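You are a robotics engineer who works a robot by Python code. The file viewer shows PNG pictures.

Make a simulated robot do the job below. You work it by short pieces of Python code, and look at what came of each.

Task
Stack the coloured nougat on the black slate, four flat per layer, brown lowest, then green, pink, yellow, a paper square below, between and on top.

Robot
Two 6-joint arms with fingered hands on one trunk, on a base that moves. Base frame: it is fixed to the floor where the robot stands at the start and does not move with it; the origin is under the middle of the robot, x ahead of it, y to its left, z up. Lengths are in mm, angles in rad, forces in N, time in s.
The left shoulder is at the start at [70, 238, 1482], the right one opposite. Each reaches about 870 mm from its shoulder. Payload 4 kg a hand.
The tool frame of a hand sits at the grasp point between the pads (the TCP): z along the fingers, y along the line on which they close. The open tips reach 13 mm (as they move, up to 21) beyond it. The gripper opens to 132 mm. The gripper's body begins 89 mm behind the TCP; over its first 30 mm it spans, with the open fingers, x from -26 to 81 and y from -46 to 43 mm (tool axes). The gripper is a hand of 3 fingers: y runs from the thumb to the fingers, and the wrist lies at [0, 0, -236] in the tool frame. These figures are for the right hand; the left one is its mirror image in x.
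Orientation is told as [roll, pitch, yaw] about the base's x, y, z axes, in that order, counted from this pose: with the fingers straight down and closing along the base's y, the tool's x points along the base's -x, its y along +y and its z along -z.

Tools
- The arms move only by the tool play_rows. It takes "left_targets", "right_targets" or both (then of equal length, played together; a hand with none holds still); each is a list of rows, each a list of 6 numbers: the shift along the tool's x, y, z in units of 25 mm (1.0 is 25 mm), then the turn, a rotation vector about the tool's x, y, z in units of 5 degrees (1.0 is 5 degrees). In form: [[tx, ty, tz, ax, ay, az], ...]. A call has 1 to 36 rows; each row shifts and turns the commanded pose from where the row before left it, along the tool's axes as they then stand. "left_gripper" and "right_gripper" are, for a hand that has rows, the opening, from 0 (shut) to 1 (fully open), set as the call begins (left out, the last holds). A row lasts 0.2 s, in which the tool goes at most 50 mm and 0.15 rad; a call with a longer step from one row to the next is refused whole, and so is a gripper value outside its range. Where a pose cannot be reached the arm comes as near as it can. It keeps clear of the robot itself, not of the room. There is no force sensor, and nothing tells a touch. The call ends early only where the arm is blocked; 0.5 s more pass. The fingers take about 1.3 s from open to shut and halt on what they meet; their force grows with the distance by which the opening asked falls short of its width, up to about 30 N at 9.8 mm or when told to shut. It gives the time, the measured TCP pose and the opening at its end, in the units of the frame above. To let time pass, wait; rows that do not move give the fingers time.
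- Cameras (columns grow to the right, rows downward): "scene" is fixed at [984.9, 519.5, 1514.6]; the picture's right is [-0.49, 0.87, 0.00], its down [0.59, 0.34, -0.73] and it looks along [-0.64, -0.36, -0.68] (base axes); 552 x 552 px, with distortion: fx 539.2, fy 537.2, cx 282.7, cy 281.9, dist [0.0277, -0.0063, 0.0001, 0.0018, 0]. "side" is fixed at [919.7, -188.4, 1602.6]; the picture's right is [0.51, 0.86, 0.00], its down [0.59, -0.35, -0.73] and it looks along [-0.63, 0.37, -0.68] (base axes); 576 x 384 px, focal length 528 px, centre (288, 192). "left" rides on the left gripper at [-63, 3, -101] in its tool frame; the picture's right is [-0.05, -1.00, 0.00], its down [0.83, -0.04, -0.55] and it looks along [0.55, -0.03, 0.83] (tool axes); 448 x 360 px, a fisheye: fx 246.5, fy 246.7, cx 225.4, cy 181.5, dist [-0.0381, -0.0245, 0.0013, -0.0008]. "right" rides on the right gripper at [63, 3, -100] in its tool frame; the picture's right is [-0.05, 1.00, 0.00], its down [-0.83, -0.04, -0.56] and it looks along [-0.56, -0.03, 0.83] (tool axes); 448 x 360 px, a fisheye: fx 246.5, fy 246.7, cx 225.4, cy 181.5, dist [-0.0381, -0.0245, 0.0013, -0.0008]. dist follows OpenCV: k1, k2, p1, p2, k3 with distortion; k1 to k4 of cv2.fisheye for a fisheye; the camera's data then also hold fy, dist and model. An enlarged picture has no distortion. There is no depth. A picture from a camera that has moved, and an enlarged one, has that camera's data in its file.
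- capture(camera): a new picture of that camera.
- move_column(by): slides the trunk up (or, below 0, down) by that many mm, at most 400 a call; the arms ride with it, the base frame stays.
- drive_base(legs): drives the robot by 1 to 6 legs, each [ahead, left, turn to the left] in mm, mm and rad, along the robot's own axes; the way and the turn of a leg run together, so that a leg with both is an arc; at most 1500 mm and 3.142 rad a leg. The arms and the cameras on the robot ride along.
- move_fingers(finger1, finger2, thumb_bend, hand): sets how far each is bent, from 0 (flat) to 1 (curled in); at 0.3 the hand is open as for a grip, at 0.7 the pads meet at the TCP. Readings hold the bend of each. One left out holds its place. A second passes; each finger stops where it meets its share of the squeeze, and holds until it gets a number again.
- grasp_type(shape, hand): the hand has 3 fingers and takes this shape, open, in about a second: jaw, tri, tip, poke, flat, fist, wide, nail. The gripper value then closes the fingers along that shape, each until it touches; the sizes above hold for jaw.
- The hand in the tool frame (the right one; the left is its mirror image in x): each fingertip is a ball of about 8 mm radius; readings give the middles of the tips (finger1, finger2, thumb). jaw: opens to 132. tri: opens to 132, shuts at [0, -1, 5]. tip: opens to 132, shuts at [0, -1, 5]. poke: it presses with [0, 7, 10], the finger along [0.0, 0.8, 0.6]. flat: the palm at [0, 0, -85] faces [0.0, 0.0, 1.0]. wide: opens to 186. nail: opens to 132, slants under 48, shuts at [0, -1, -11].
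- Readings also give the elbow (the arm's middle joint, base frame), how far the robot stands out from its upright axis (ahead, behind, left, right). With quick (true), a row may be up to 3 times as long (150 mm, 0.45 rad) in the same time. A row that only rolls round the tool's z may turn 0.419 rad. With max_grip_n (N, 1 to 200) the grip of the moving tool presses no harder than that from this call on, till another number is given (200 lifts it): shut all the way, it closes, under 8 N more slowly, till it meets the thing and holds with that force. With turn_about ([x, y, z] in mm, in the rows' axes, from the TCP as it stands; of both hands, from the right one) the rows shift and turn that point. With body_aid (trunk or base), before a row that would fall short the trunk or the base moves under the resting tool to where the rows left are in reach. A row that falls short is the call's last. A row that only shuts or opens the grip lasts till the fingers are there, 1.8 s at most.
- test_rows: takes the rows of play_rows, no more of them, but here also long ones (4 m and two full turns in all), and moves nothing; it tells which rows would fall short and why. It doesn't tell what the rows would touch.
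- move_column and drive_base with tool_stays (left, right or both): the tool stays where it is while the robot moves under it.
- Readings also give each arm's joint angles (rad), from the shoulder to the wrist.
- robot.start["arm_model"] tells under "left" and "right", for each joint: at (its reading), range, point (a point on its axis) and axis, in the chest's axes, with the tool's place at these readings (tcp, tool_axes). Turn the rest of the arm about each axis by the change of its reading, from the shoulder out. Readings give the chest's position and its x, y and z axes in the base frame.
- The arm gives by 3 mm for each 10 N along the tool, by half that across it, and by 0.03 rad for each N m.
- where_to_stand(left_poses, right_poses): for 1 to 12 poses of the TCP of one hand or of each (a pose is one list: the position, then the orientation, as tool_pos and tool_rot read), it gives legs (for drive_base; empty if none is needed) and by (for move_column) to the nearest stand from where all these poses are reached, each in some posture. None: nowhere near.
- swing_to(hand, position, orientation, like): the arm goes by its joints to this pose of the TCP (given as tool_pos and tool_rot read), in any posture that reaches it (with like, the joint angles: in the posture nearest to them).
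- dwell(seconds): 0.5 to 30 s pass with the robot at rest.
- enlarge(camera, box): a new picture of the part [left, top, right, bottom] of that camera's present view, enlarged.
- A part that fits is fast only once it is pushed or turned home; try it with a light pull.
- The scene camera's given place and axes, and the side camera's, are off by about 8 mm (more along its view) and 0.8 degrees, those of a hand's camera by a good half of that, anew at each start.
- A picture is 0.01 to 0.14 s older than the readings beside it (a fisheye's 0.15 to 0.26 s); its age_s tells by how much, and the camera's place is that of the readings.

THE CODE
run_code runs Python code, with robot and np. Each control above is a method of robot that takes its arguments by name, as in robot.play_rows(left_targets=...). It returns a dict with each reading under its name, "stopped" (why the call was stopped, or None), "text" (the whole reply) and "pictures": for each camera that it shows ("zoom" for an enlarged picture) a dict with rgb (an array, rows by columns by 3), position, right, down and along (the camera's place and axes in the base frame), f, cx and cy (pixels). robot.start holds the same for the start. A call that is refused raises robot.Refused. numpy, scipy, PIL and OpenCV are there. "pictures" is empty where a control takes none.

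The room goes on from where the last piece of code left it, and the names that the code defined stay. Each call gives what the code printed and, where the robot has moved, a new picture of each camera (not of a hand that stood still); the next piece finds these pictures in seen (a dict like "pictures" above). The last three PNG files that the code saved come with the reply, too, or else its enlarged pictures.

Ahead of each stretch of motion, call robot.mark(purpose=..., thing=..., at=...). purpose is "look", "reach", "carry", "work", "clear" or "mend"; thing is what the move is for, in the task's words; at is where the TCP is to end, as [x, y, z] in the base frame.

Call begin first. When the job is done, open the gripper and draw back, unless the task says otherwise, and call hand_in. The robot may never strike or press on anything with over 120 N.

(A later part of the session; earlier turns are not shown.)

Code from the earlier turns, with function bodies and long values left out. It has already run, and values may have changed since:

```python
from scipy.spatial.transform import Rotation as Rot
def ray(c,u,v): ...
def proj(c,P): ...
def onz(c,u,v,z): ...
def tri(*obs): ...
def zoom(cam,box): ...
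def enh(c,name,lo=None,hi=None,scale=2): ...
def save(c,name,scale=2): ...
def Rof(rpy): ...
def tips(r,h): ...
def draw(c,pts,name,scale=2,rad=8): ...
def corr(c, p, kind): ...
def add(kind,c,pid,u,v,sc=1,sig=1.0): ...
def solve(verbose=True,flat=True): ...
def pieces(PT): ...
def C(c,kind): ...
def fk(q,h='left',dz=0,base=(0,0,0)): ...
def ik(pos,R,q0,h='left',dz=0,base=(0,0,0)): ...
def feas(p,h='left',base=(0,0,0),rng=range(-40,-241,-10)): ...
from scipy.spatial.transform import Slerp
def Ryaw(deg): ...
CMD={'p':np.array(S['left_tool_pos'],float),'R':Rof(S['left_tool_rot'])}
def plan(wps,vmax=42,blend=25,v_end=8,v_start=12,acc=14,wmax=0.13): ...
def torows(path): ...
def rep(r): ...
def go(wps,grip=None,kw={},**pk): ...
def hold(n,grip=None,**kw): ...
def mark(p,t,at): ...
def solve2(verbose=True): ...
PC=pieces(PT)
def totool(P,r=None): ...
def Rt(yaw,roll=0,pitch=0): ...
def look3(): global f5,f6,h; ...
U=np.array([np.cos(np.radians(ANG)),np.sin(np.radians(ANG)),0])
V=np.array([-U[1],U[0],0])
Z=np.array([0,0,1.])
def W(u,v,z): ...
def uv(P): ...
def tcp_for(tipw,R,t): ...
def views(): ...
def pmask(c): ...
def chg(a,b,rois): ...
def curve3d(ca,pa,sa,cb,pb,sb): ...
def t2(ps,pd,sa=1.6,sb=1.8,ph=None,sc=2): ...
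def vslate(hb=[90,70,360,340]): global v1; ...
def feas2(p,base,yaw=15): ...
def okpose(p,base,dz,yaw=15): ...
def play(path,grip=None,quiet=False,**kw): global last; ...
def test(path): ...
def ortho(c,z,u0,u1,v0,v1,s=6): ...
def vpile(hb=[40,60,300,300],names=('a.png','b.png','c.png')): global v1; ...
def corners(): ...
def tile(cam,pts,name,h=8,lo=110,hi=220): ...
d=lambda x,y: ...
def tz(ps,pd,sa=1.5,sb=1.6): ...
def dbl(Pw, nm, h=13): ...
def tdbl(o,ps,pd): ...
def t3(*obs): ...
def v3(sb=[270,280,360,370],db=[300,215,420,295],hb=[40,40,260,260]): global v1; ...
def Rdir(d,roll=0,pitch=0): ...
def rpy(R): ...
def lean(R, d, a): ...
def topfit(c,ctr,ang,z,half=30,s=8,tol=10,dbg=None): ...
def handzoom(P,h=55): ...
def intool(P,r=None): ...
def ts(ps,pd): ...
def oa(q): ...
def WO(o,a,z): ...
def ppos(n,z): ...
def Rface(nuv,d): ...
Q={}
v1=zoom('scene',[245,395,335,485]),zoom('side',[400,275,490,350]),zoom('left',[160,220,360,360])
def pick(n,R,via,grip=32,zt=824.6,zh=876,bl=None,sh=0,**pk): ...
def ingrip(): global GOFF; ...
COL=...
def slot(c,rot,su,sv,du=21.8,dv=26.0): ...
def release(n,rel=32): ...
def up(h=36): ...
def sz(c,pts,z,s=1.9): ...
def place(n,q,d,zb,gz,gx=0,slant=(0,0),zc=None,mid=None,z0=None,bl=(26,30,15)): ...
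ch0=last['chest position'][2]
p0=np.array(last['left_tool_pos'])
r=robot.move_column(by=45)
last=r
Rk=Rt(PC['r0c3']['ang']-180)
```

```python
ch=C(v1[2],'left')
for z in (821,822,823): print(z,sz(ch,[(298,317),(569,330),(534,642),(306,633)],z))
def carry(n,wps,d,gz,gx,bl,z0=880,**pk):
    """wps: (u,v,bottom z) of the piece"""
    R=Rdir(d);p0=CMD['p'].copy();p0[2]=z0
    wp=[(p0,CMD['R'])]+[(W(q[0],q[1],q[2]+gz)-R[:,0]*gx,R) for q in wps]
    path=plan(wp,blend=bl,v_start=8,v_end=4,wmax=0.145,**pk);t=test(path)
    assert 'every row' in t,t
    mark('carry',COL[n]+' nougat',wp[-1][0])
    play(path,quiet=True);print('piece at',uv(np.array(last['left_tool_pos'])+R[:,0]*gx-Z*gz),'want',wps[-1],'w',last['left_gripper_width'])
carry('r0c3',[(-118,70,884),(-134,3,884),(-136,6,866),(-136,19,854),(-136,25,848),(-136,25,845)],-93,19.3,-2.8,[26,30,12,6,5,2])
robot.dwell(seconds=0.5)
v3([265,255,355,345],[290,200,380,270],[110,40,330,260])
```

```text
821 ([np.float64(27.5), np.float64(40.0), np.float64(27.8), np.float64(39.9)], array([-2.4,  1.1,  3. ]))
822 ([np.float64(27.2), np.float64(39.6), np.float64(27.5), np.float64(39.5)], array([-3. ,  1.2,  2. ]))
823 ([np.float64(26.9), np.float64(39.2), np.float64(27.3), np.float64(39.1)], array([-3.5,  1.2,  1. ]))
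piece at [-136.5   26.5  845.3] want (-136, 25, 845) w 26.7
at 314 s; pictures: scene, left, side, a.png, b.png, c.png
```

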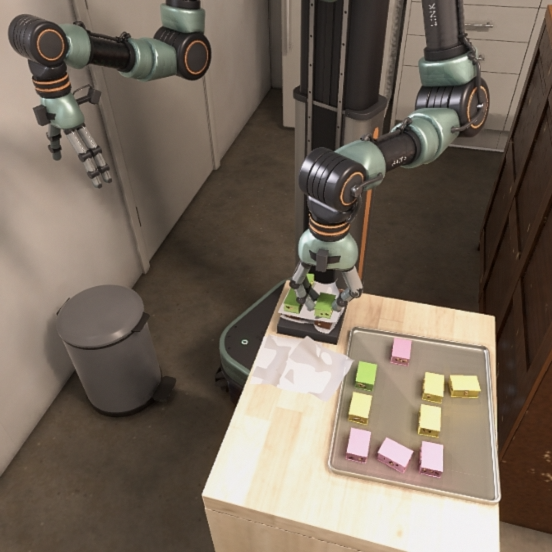

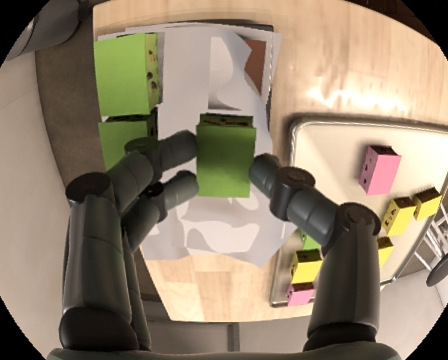

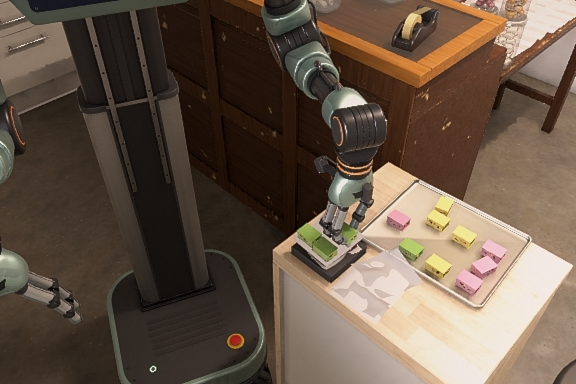

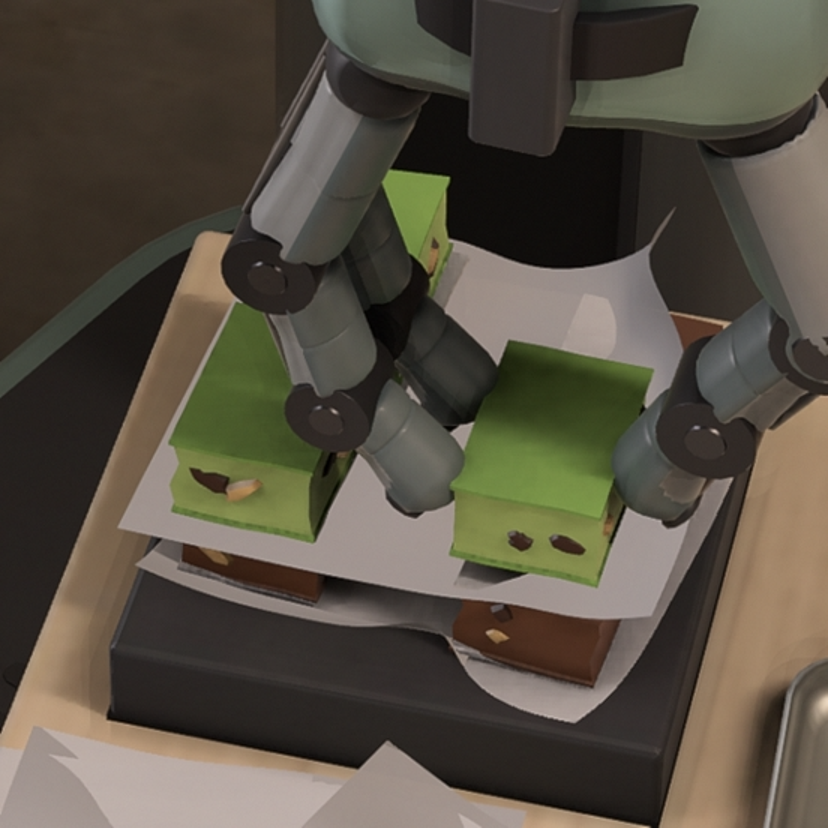

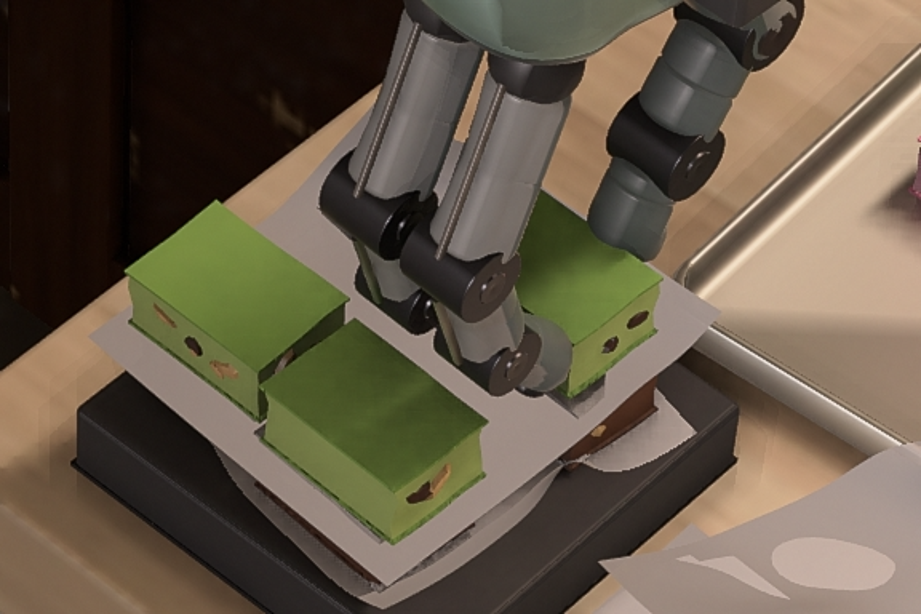

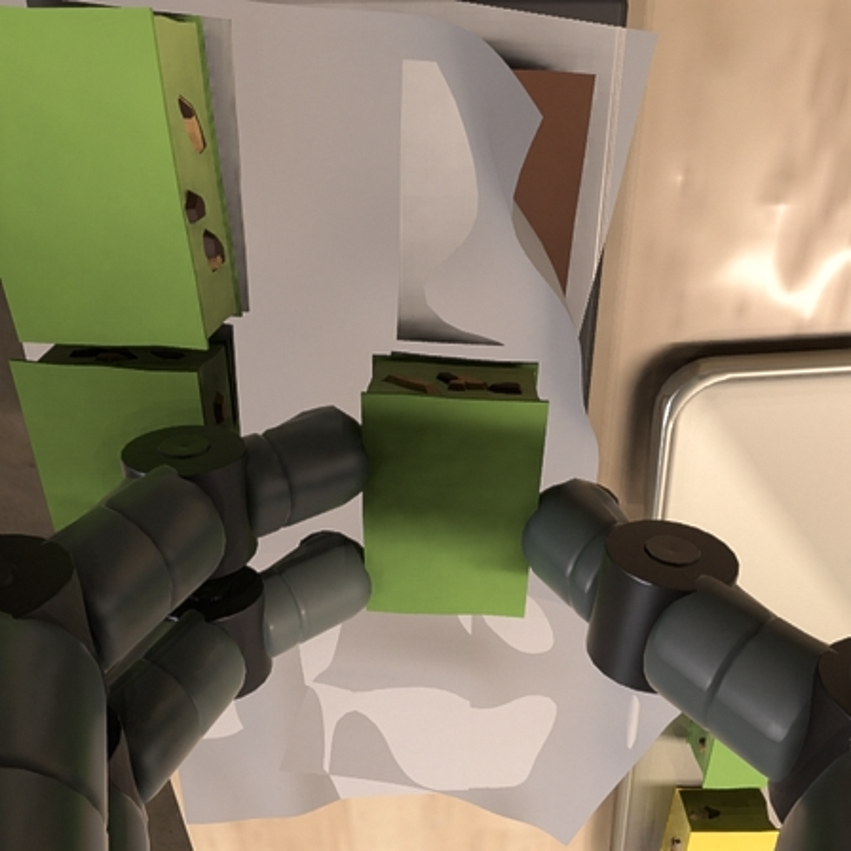

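```python
go([(CMD['p']+0.8*U-4.9*Z,CMD['R'])],vmax=4,v_start=4,v_end=3)
release('r0c3')
Rk=Rt(PC['r1c0']['ang']-180)
CMD['p']=CMD['p']+0.7*U+1.0*V
pick('r1c0',Rk,[up(36)],bl=[18],sh=3,zh=874)
robot.dwell(seconds=0.5);ingrip()
v3([265,255,355,345],[290,200,380,270],[140,70,310,240])
```

```text
t 315.0 stop None pos [402.7, 251.7, 859.4] err [0.6 1.3 0. ] roterr [0.0, -0.001, -0.004] w 26.7 tips [[-11.9, 21.5, 5.2], [12.7, 21.2, 5.2], [0.0, -21.1, 2.7]] bend [0.62, 0.62, 0.62] chest 1398.6
w 26.1 [-36.  114.3 824.6] aim [-36.4 114.  824.6]
in tool [-4.1 -0.1  1.6] dang 0.7 (np.float64(39.375), np.float64(26.0))
at 321 s; pictures: scene, left, side, a.png, b.png, c.png
```

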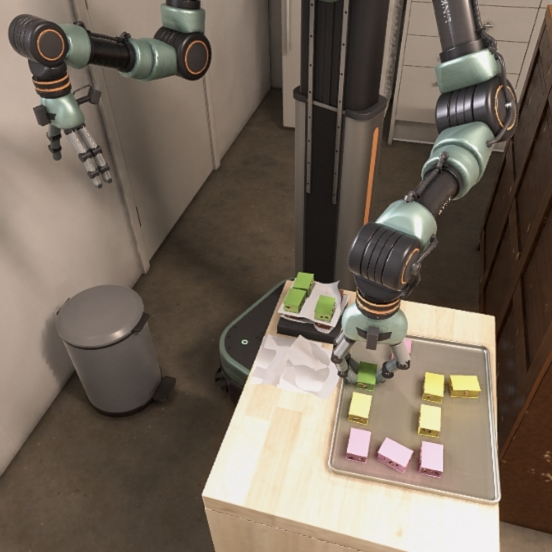

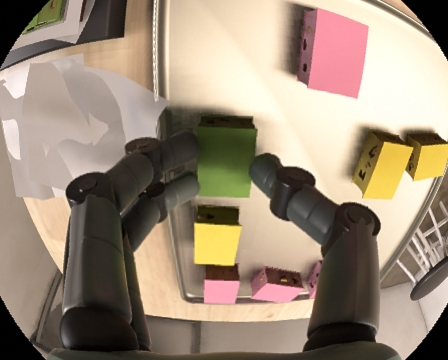

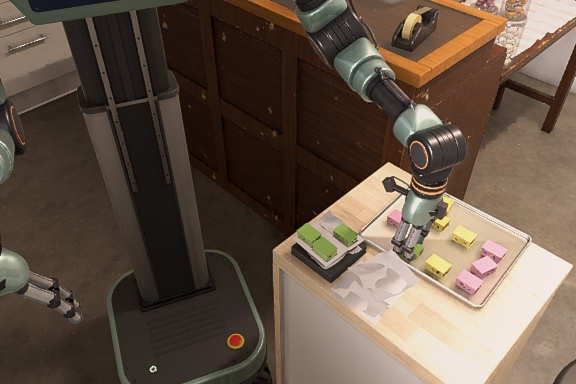

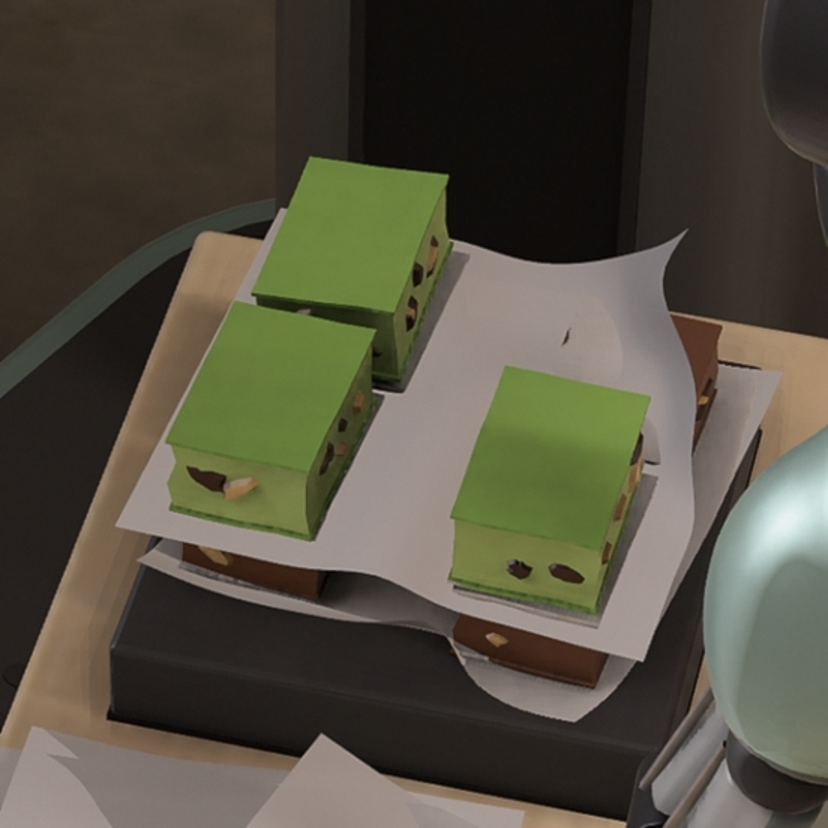

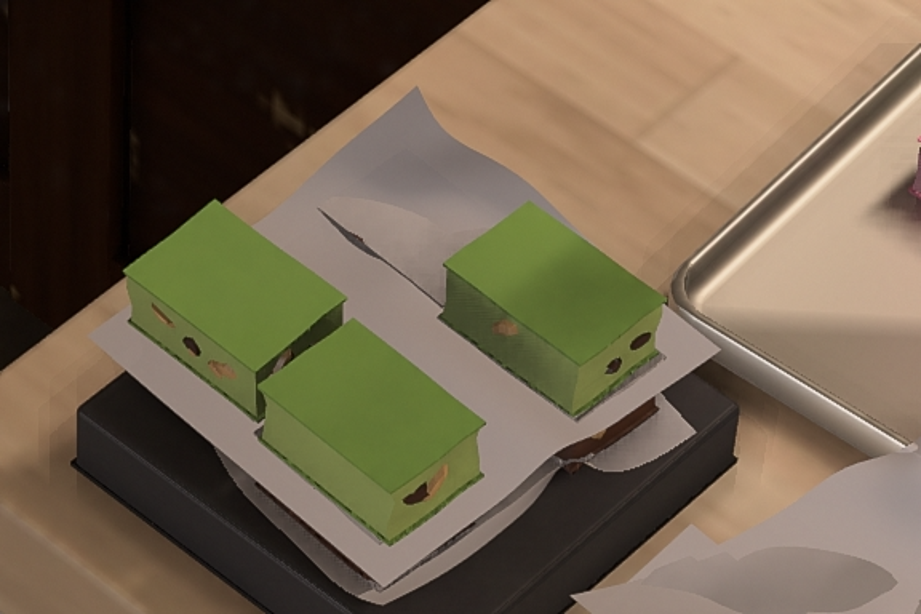

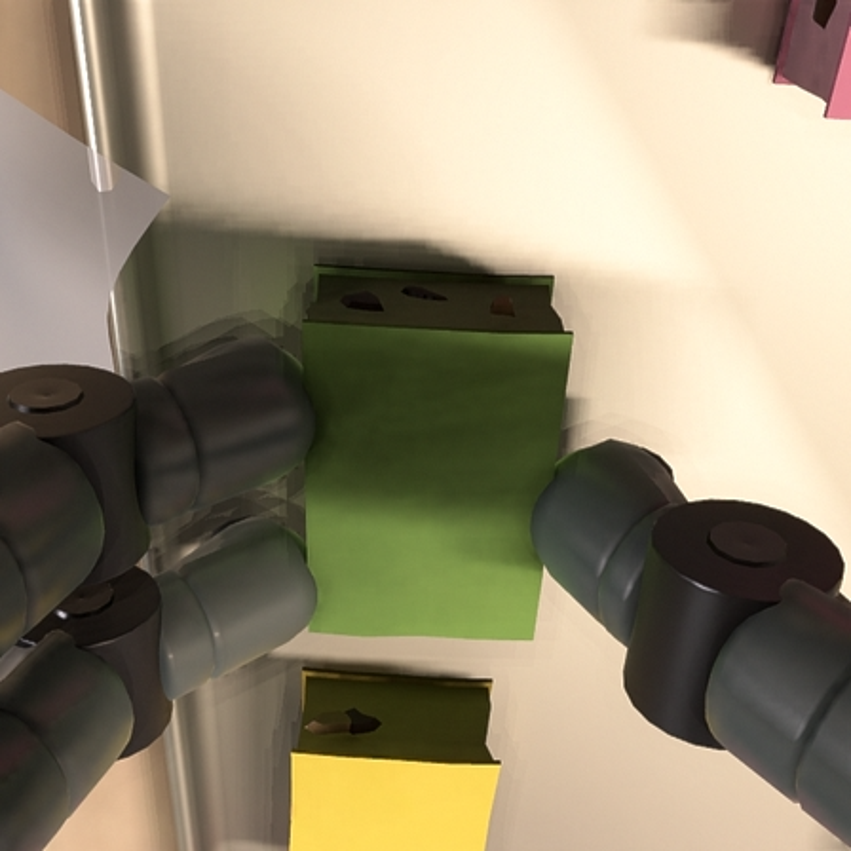

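```python
G3=[t2(a,b,1.5,1.6) for a,b in [((449,517),(580,366)),((602,546),(666,301)),((650,396),(529,201)),((506,367),(443,264))]];print(np.mean(G3,0))
t2((689,228),(417,86),1.5,1.6);t2((645,660),(721,350),1.5,1.6)
c3=np.mean(G3,0);q=(c3[0]-43.3,max(c3[1]+2.3,29))
carry('r1c0',[(-140,45,880),(q[0]-1,q[1]-9,874),(q[0]-1,q[1]-3,858),(q[0],q[1],849),(q[0],q[1],840.2)],-93.5,19.6,-3.4,[26,25,10,5,3])
robot.dwell(seconds=0.5)
v3([265,255,355,345],[290,200,380,270],[110,40,330,260])
```

```text
[-116.5   10.3  857.5] [np.float64(0.1), np.float64(0.1)]
[-115.9   38.1  857.2] [np.float64(0.4), np.float64(0.4)]
[-155.3   39.1  857.9] [np.float64(0.1), np.float64(0.1)]
[-156.4   11.8  857.7] [np.float64(0.0), np.float64(0.0)]
[-136.    24.8  857.6]
[-188.9   39.2  869.9] [np.float64(0.1), np.float64(0.1)]
[-107.    48.7  839.7] [np.float64(0.3), np.float64(0.3)]
piece at [-179.7   27.9  839.2] want (np.float64(-179.30962892686466), 29, 840.2) w 25.6
at 324 s; pictures: scene, left, side, a.png, b.png, c.png
```

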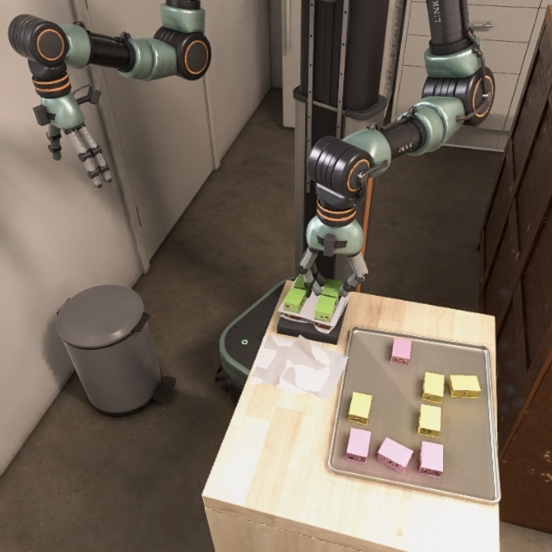

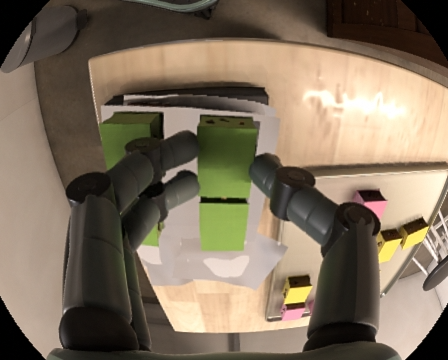

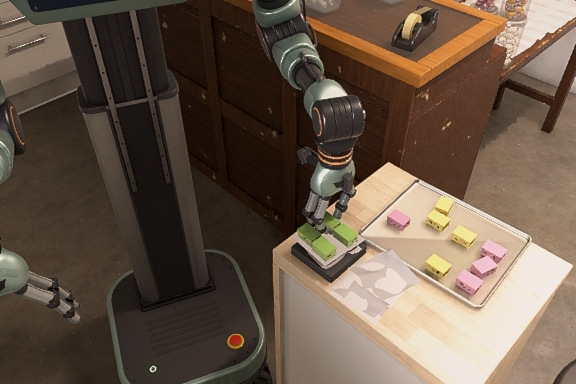

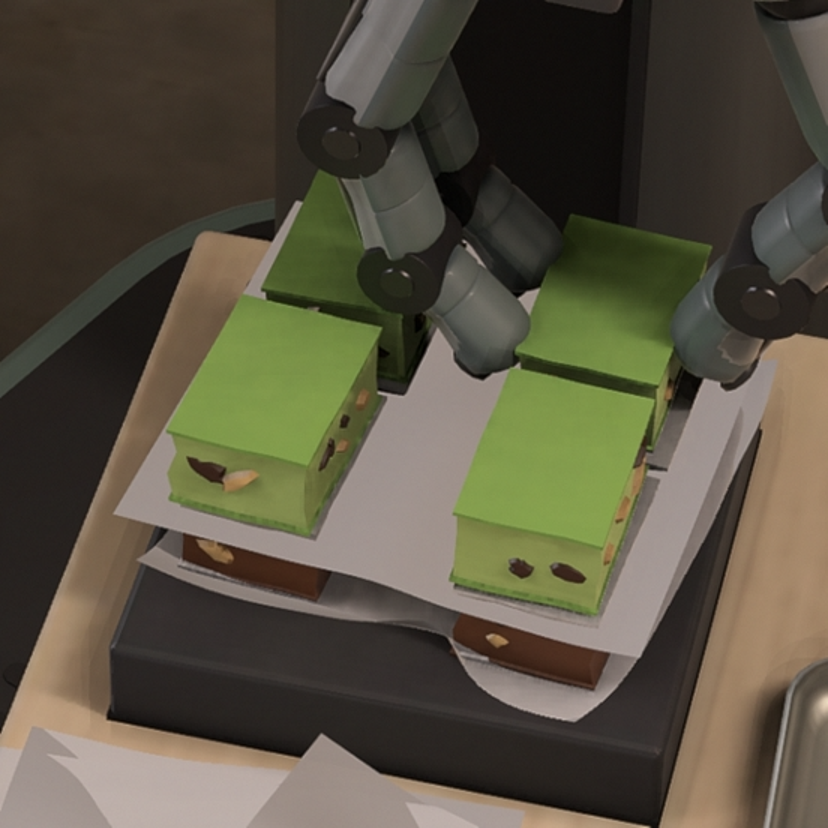

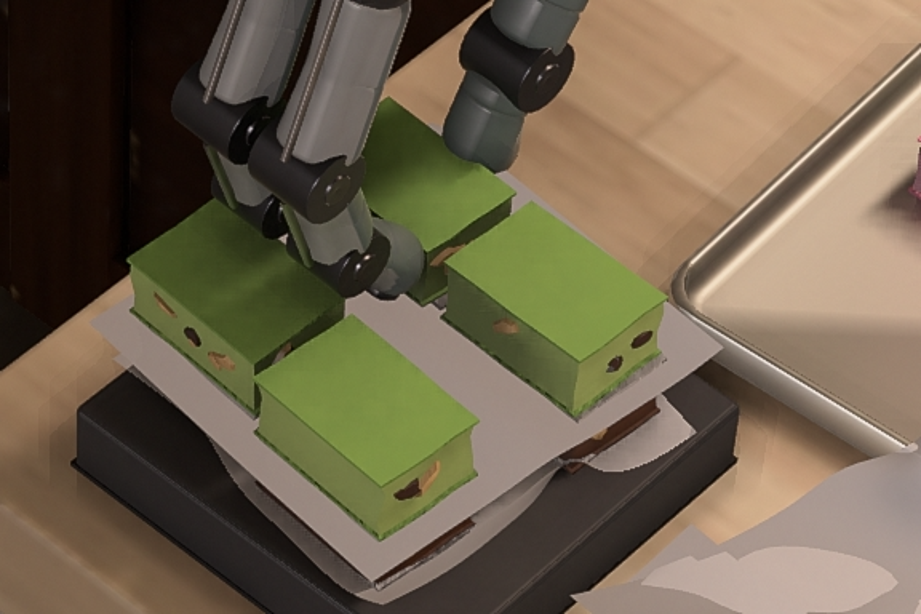

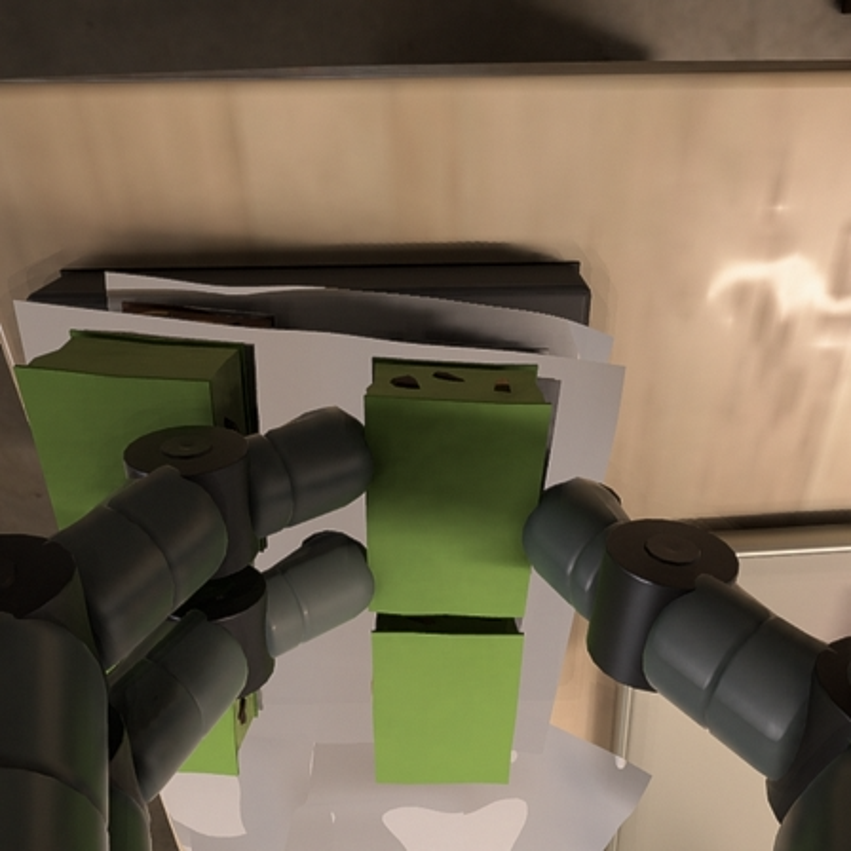

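```python
release('r1c0',31)
v1=zoom('scene',[245,315,355,425]),zoom('side',[325,235,435,325]),zoom('left',[140,200,320,330])
enh(v1[0],'a.png',120,235,1.5);enh(v1[1],'b.png',120,235,1.6);enh(v1[2],'c.png',110,235,1.9)
```

```text
at 325 s; pictures: scene, left, side, a.png, b.png, c.png
```

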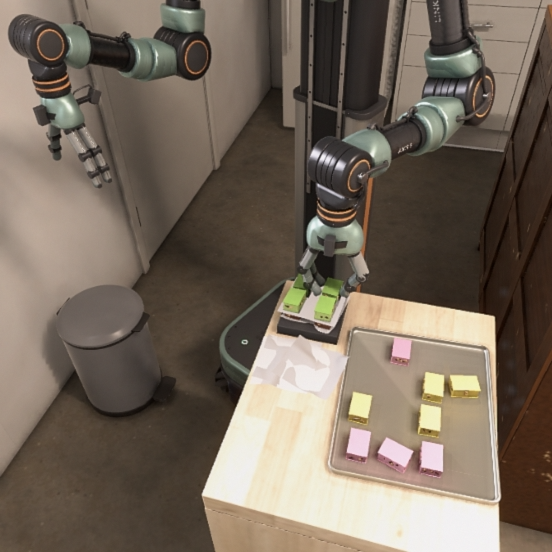

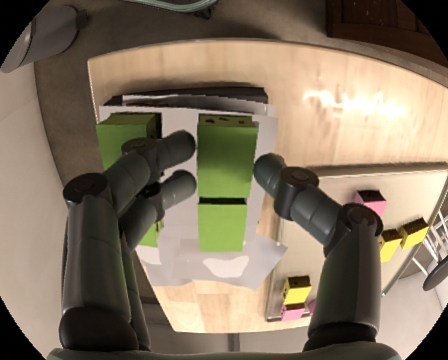

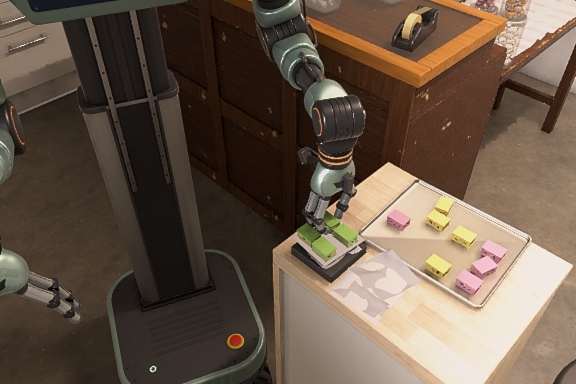

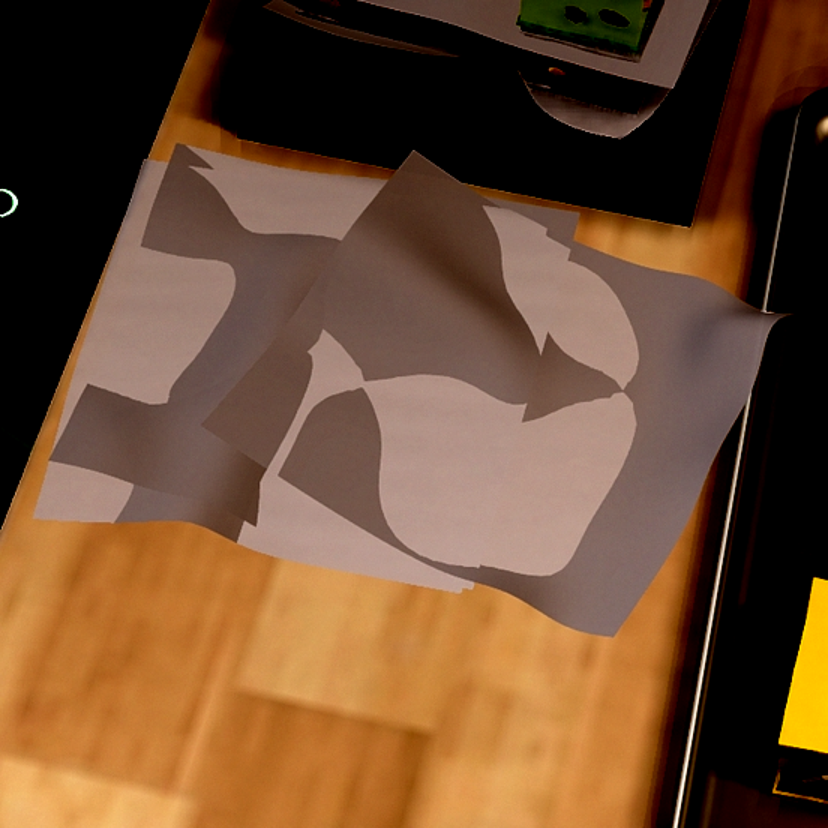

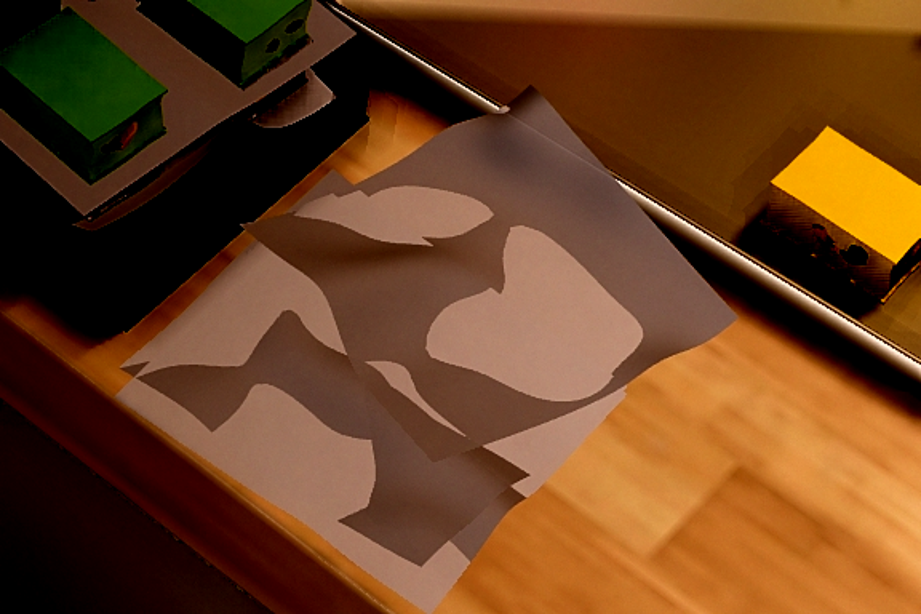

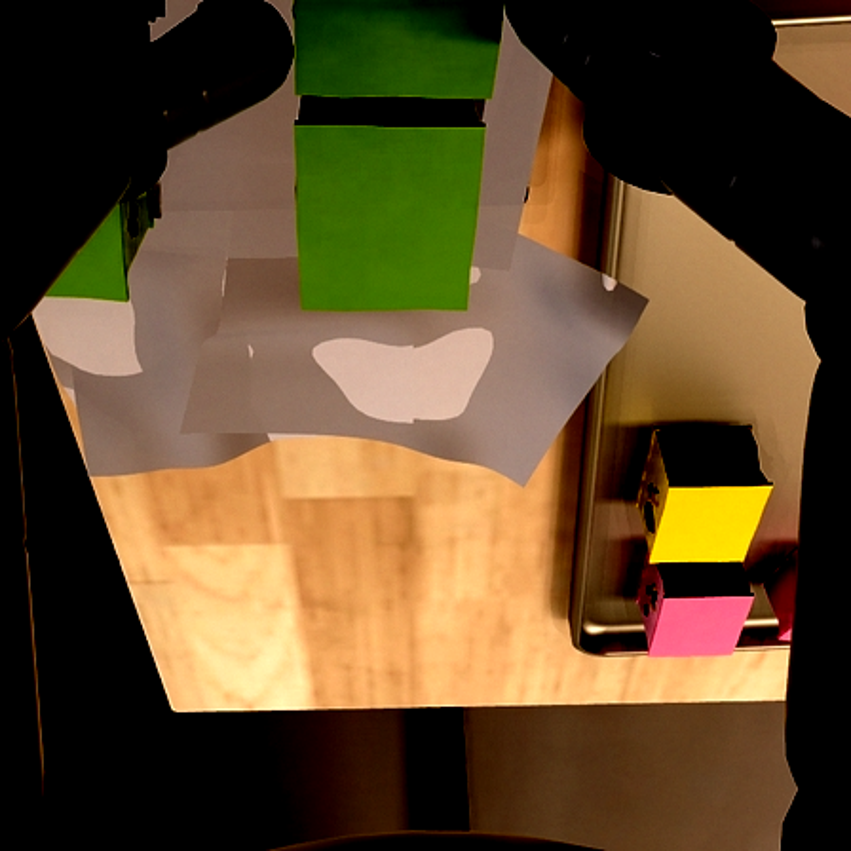

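```python
for n,a,b,c in [('X2nl',(792,316),(532,85),(649,299)),('X2fl',(613,637),(737,319),(525,487)),('X2nr',(414,150),(243,226),None),('X2fr',(202,424),(433,461),(181,433)),('Snr',(177,143),(120,368),None),('Bnr',(145,159),(115,396),None),('Sfr',(48,463),(420,566),(90,477)),('Bfr',(33,518),(430,612),None),('Bfl',(462,592),(625,396),None),('Snl',(579,212),(333,169),None)]:
    print(n,end=' ');Q[n]=t2(a,b,1.5,1.6,c,1.9)
cs=C(v1[0],'scene');cd=C(v1[1],'side')
curve3d(cs,[(765,311),(735,295),(700,278),(650,268),(610,256)],1.5,cd,[(532,85),(505,107),(470,120),(440,137),(400,160),(355,184)],1.6)
curve3d(cs,[(775,321),(762,350),(745,405),(715,465),(680,540)],1.5,cd,[(532,85),(560,115),(600,160),(640,205),(690,265),(737,319)],1.6)
```

```text
X2nl [-69.3  83.2 817.8] [np.float64(0.9), np.float64(1.5), np.float64(0.9)]
X2fl [ 16.9  61.3 811.7] [np.float64(0.5), np.float64(0.4), np.float64(0.8)]
X2nr [-97.6  -8.5 813.3] [np.float64(0.3), np.float64(0.3)]
X2fr [-13.  -33.3 812.4] [np.float64(0.1), np.float64(0.6), np.float64(0.6)]
Snr [-93.9 -63.1 804.5] [np.float64(0.1), np.float64(0.1)]
Bnr [-89.7 -69.5 801.9] [np.float64(0.0), np.float64(0.0)]
Sfr [  5.1 -61.3 813.3] [np.float64(0.4), np.float64(0.4), np.float64(0.2)]
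Bfr [ 11.6 -63.2 801.8] [np.float64(0.3), np.float64(0.3)]
Bfl [  6.5  28.  800.4] [np.float64(0.4), np.float64(0.4)]
Snl [-96.   30.1 805.5] [np.float64(0.1), np.float64(0.1)]
(765, 311) [506.7 105.6] [-71.3  76.3 814.7] 0.0
(735, 295) [499.  109.2] [-69.9  69.7 819.8] 0.0
(700, 278) [466.3 122.1] [-74.6  61.3 817.4] 0.0
(650, 268) [412.8 152.6] [-82.6  49.  807.6] 0.0
(610, 256) [376.8 172.4] [-87.2  39.2 803.5] 0.0
(775, 321) [543.2  97. ] [-62.4  79.6 823. ] 0.0
(762, 350) [561.5 116.7] [-54.9  78.2 821.9] 0.0
(745, 405) [592.9 152. ] [-42.6  77.1 817.9] 0.0
(715, 465) [629.7 193.4] [-27.4  73.8 815.8] 0.0
(680, 540) [673.1 244.7] [ -9.7  70.2 812.2] 0.0
at 325 s; pictures: none, as the robot has not moved
```

```python
Rx=Rdir(-95,5);tg=W(-59.6,70,817.4)
mark('reach','paper square',tg)
wp=[up(36),(W(-62,70,880),Rx),(tg+Z*22,Rx)]
go(wp,blend=[18,22],v_start=7,v_end=10,kw=dict(quiet=True))
go([(tg,Rx)],grip=40,vmax=10,v_start=10,v_end=3)
print([uv(t) for t in tips(last,'left')])
r=robot.move_fingers(finger1=.68,finger2=.68,hand='left');rep(r);last=r
robot.dwell(seconds=0.5)
v3([290,310,380,400],[350,225,440,300],[140,70,310,240])
```

```text
t 328.1 stop None pos [460.3, 311.9, 817.9] err [-0.8 -0.7  0.5] roterr [-0.007, 0.002, -0.003] w 40.1 tips [[-12.5, 28.1, 5.5], [12.4, 27.5, 5.0], [-0.2, -28.8, 4.1]] bend [0.58, 0.58, 0.58] chest 1398.7
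[array([-75.5,  43.2, 810.2]), array([-50.6,  41.5, 810.7]), array([-58.1,  98.5, 816.1])]
t 329.5 stop None pos [460.4, 312.1, 818.1] err [-0.7 -0.5  0.7] roterr [-0.007, 0.002, -0.001] w 33.5 tips [[-12.3, 17.9, 6.0], [12.3, 15.7, 6.6], [-0.2, -28.8, 4.1]] bend [0.64, 0.65, 0.58] chest 1398.6
at 330 s; pictures: scene, left, side, a.png, b.png, c.png
```

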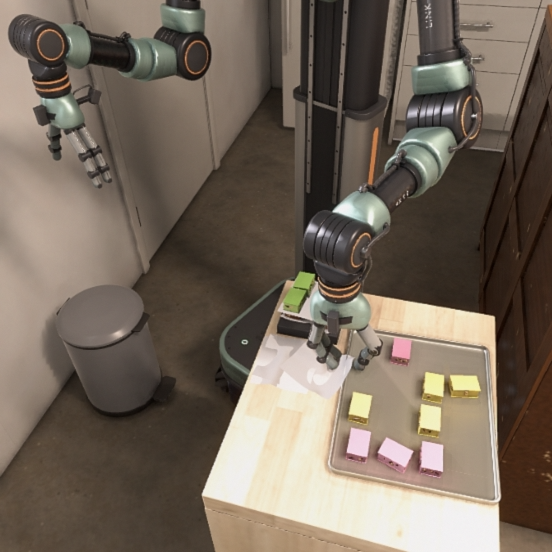

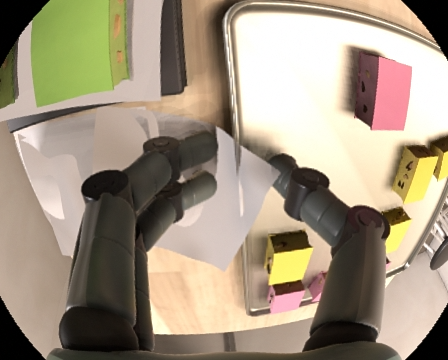

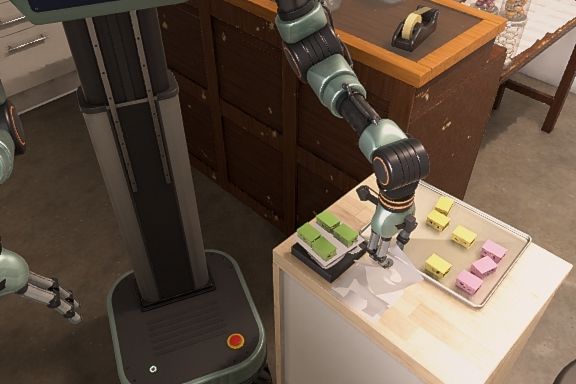

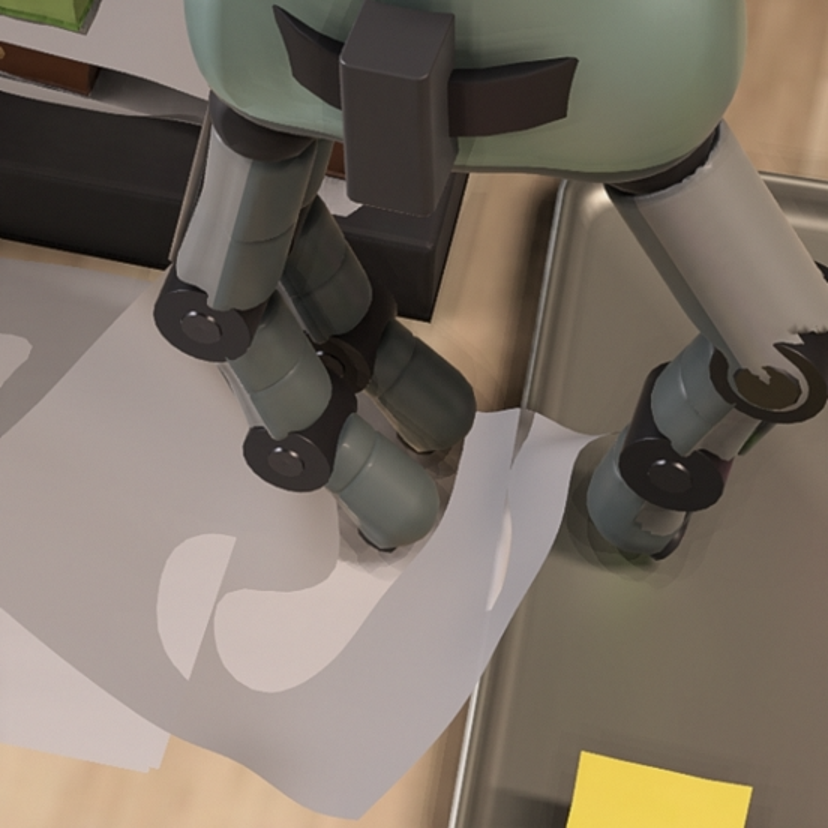

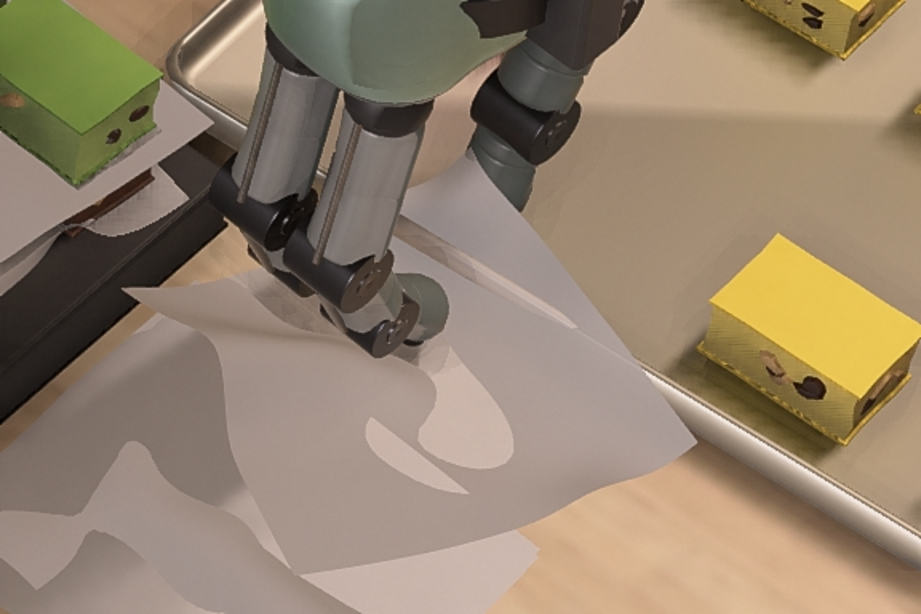

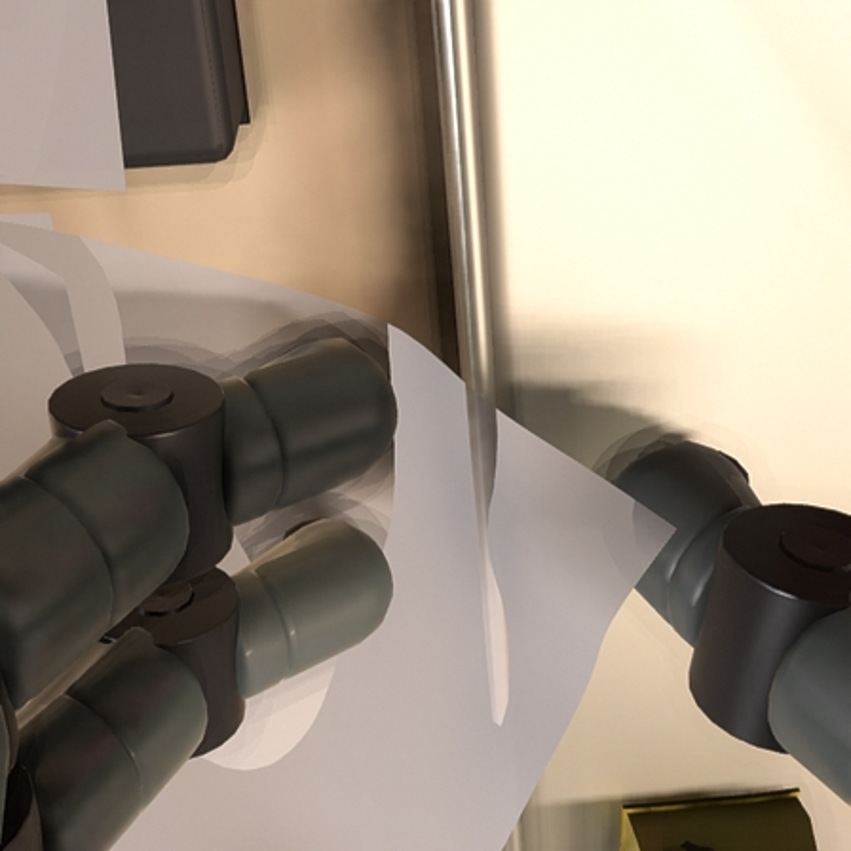

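```python
t2((605,435),(468,150),1.5,1.6,(677,526),1.9)
Rx=Rdir(-95,2)
go([(W(-58,67.5,827),Rx)],vmax=5,v_start=4,v_end=3)
r=robot.move_fingers(finger1=.76,finger2=.76,thumb_bend=.69,hand='left');rep(r)
r=robot.dwell(seconds=0.6);rep(r);last=r
v3([290,310,380,400],[350,225,440,300],[170,100,290,220])
```

```text
[-64.1  92.8 826.7] [np.float64(1.6), np.float64(0.9), np.float64(0.8)]
t 331.1 stop None pos [461.2, 310.6, 826.6] err [-2.1  0.  -0.4] roterr [0.004, -0.0, -0.003] w 27.2 tips [[-11.3, 10.8, 5.1], [12.4, 12.3, 4.7], [-0.2, -28.8, 4.1]] bend [0.68, 0.68, 0.58] chest 1398.6
t 332.5 stop None pos [461.0, 310.5, 826.3] err [-2.3 -0.1 -0.7] roterr [0.004, 0.001, -0.003] w 3.2 tips [[-11.5, -1.8, -1.9], [11.1, -1.5, -2.1], [0.3, -15.1, 5.5]] bend [0.76, 0.76, 0.68] chest 1398.6
t 333.1 stop None pos [461.0, 310.5, 826.3] err [-2.3 -0.1 -0.7] roterr [0.004, 0.001, -0.003] w 2.7 tips [[-11.5, -1.8, -1.9], [11.1, -1.5, -2.1], [0.5, -13.2, 4.5]] bend [0.76, 0.76, 0.69] chest 1398.6
at 333 s; pictures: scene, left, side, a.png, b.png, c.png
```

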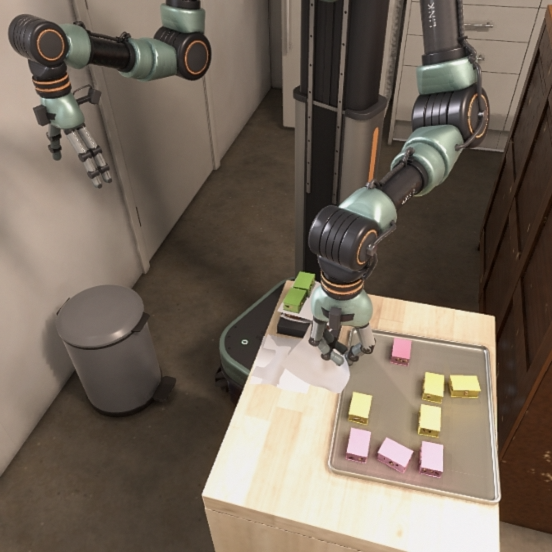

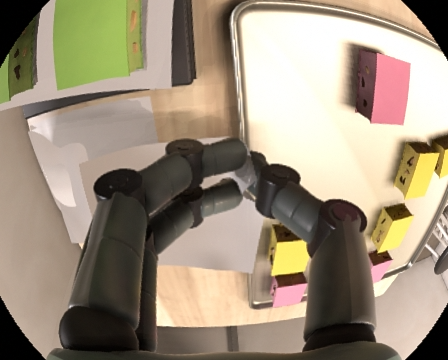

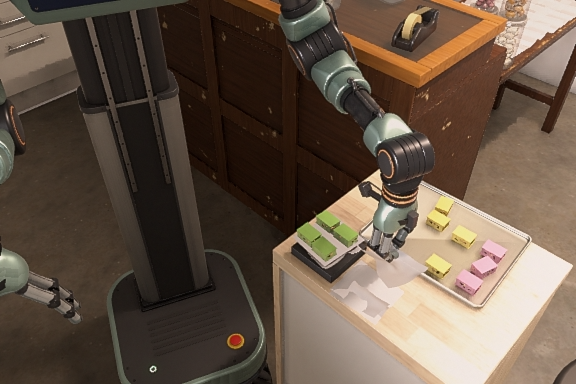

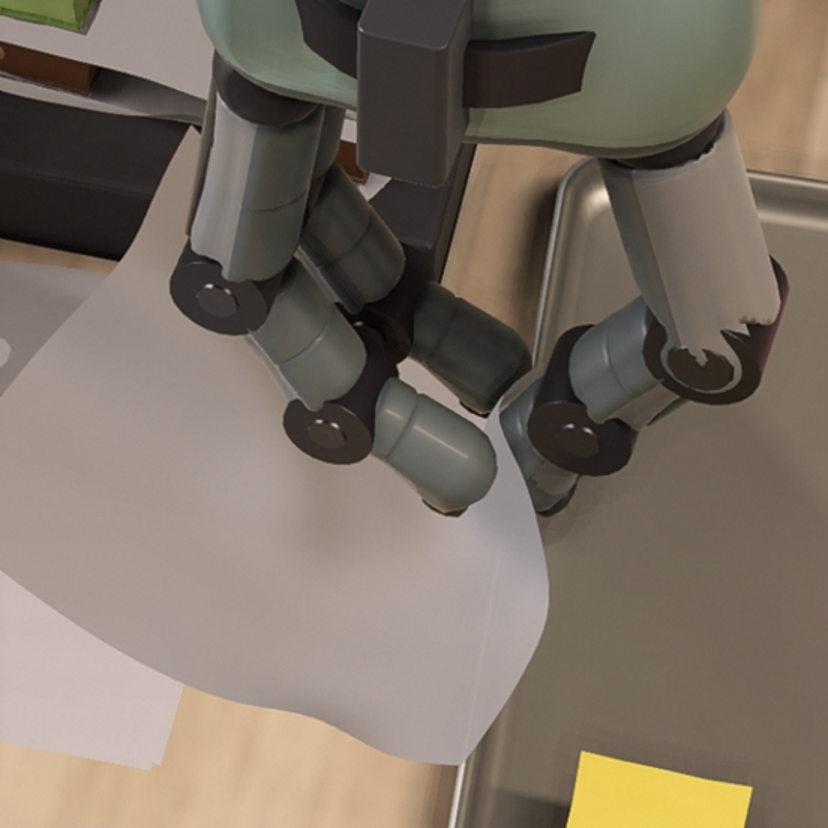

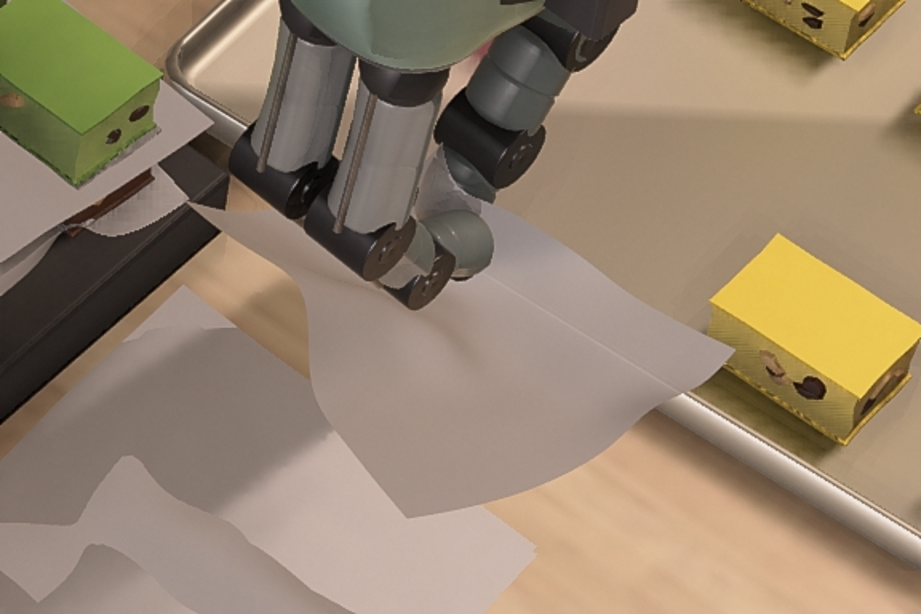

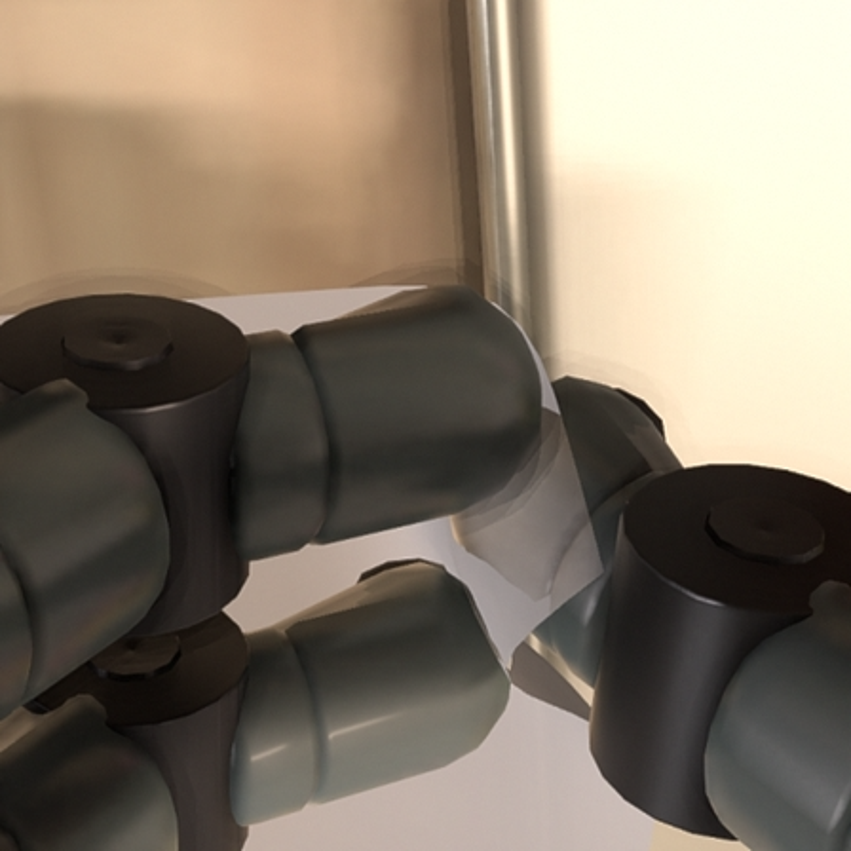

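```python
v3([255,275,375,395],[295,205,435,310],[60,110,280,290]);print(uv(last['left_tool_pos']))
```

```text
[-60.2  68.  826.3]
at 333 s; pictures: a.png, b.png, c.png
```

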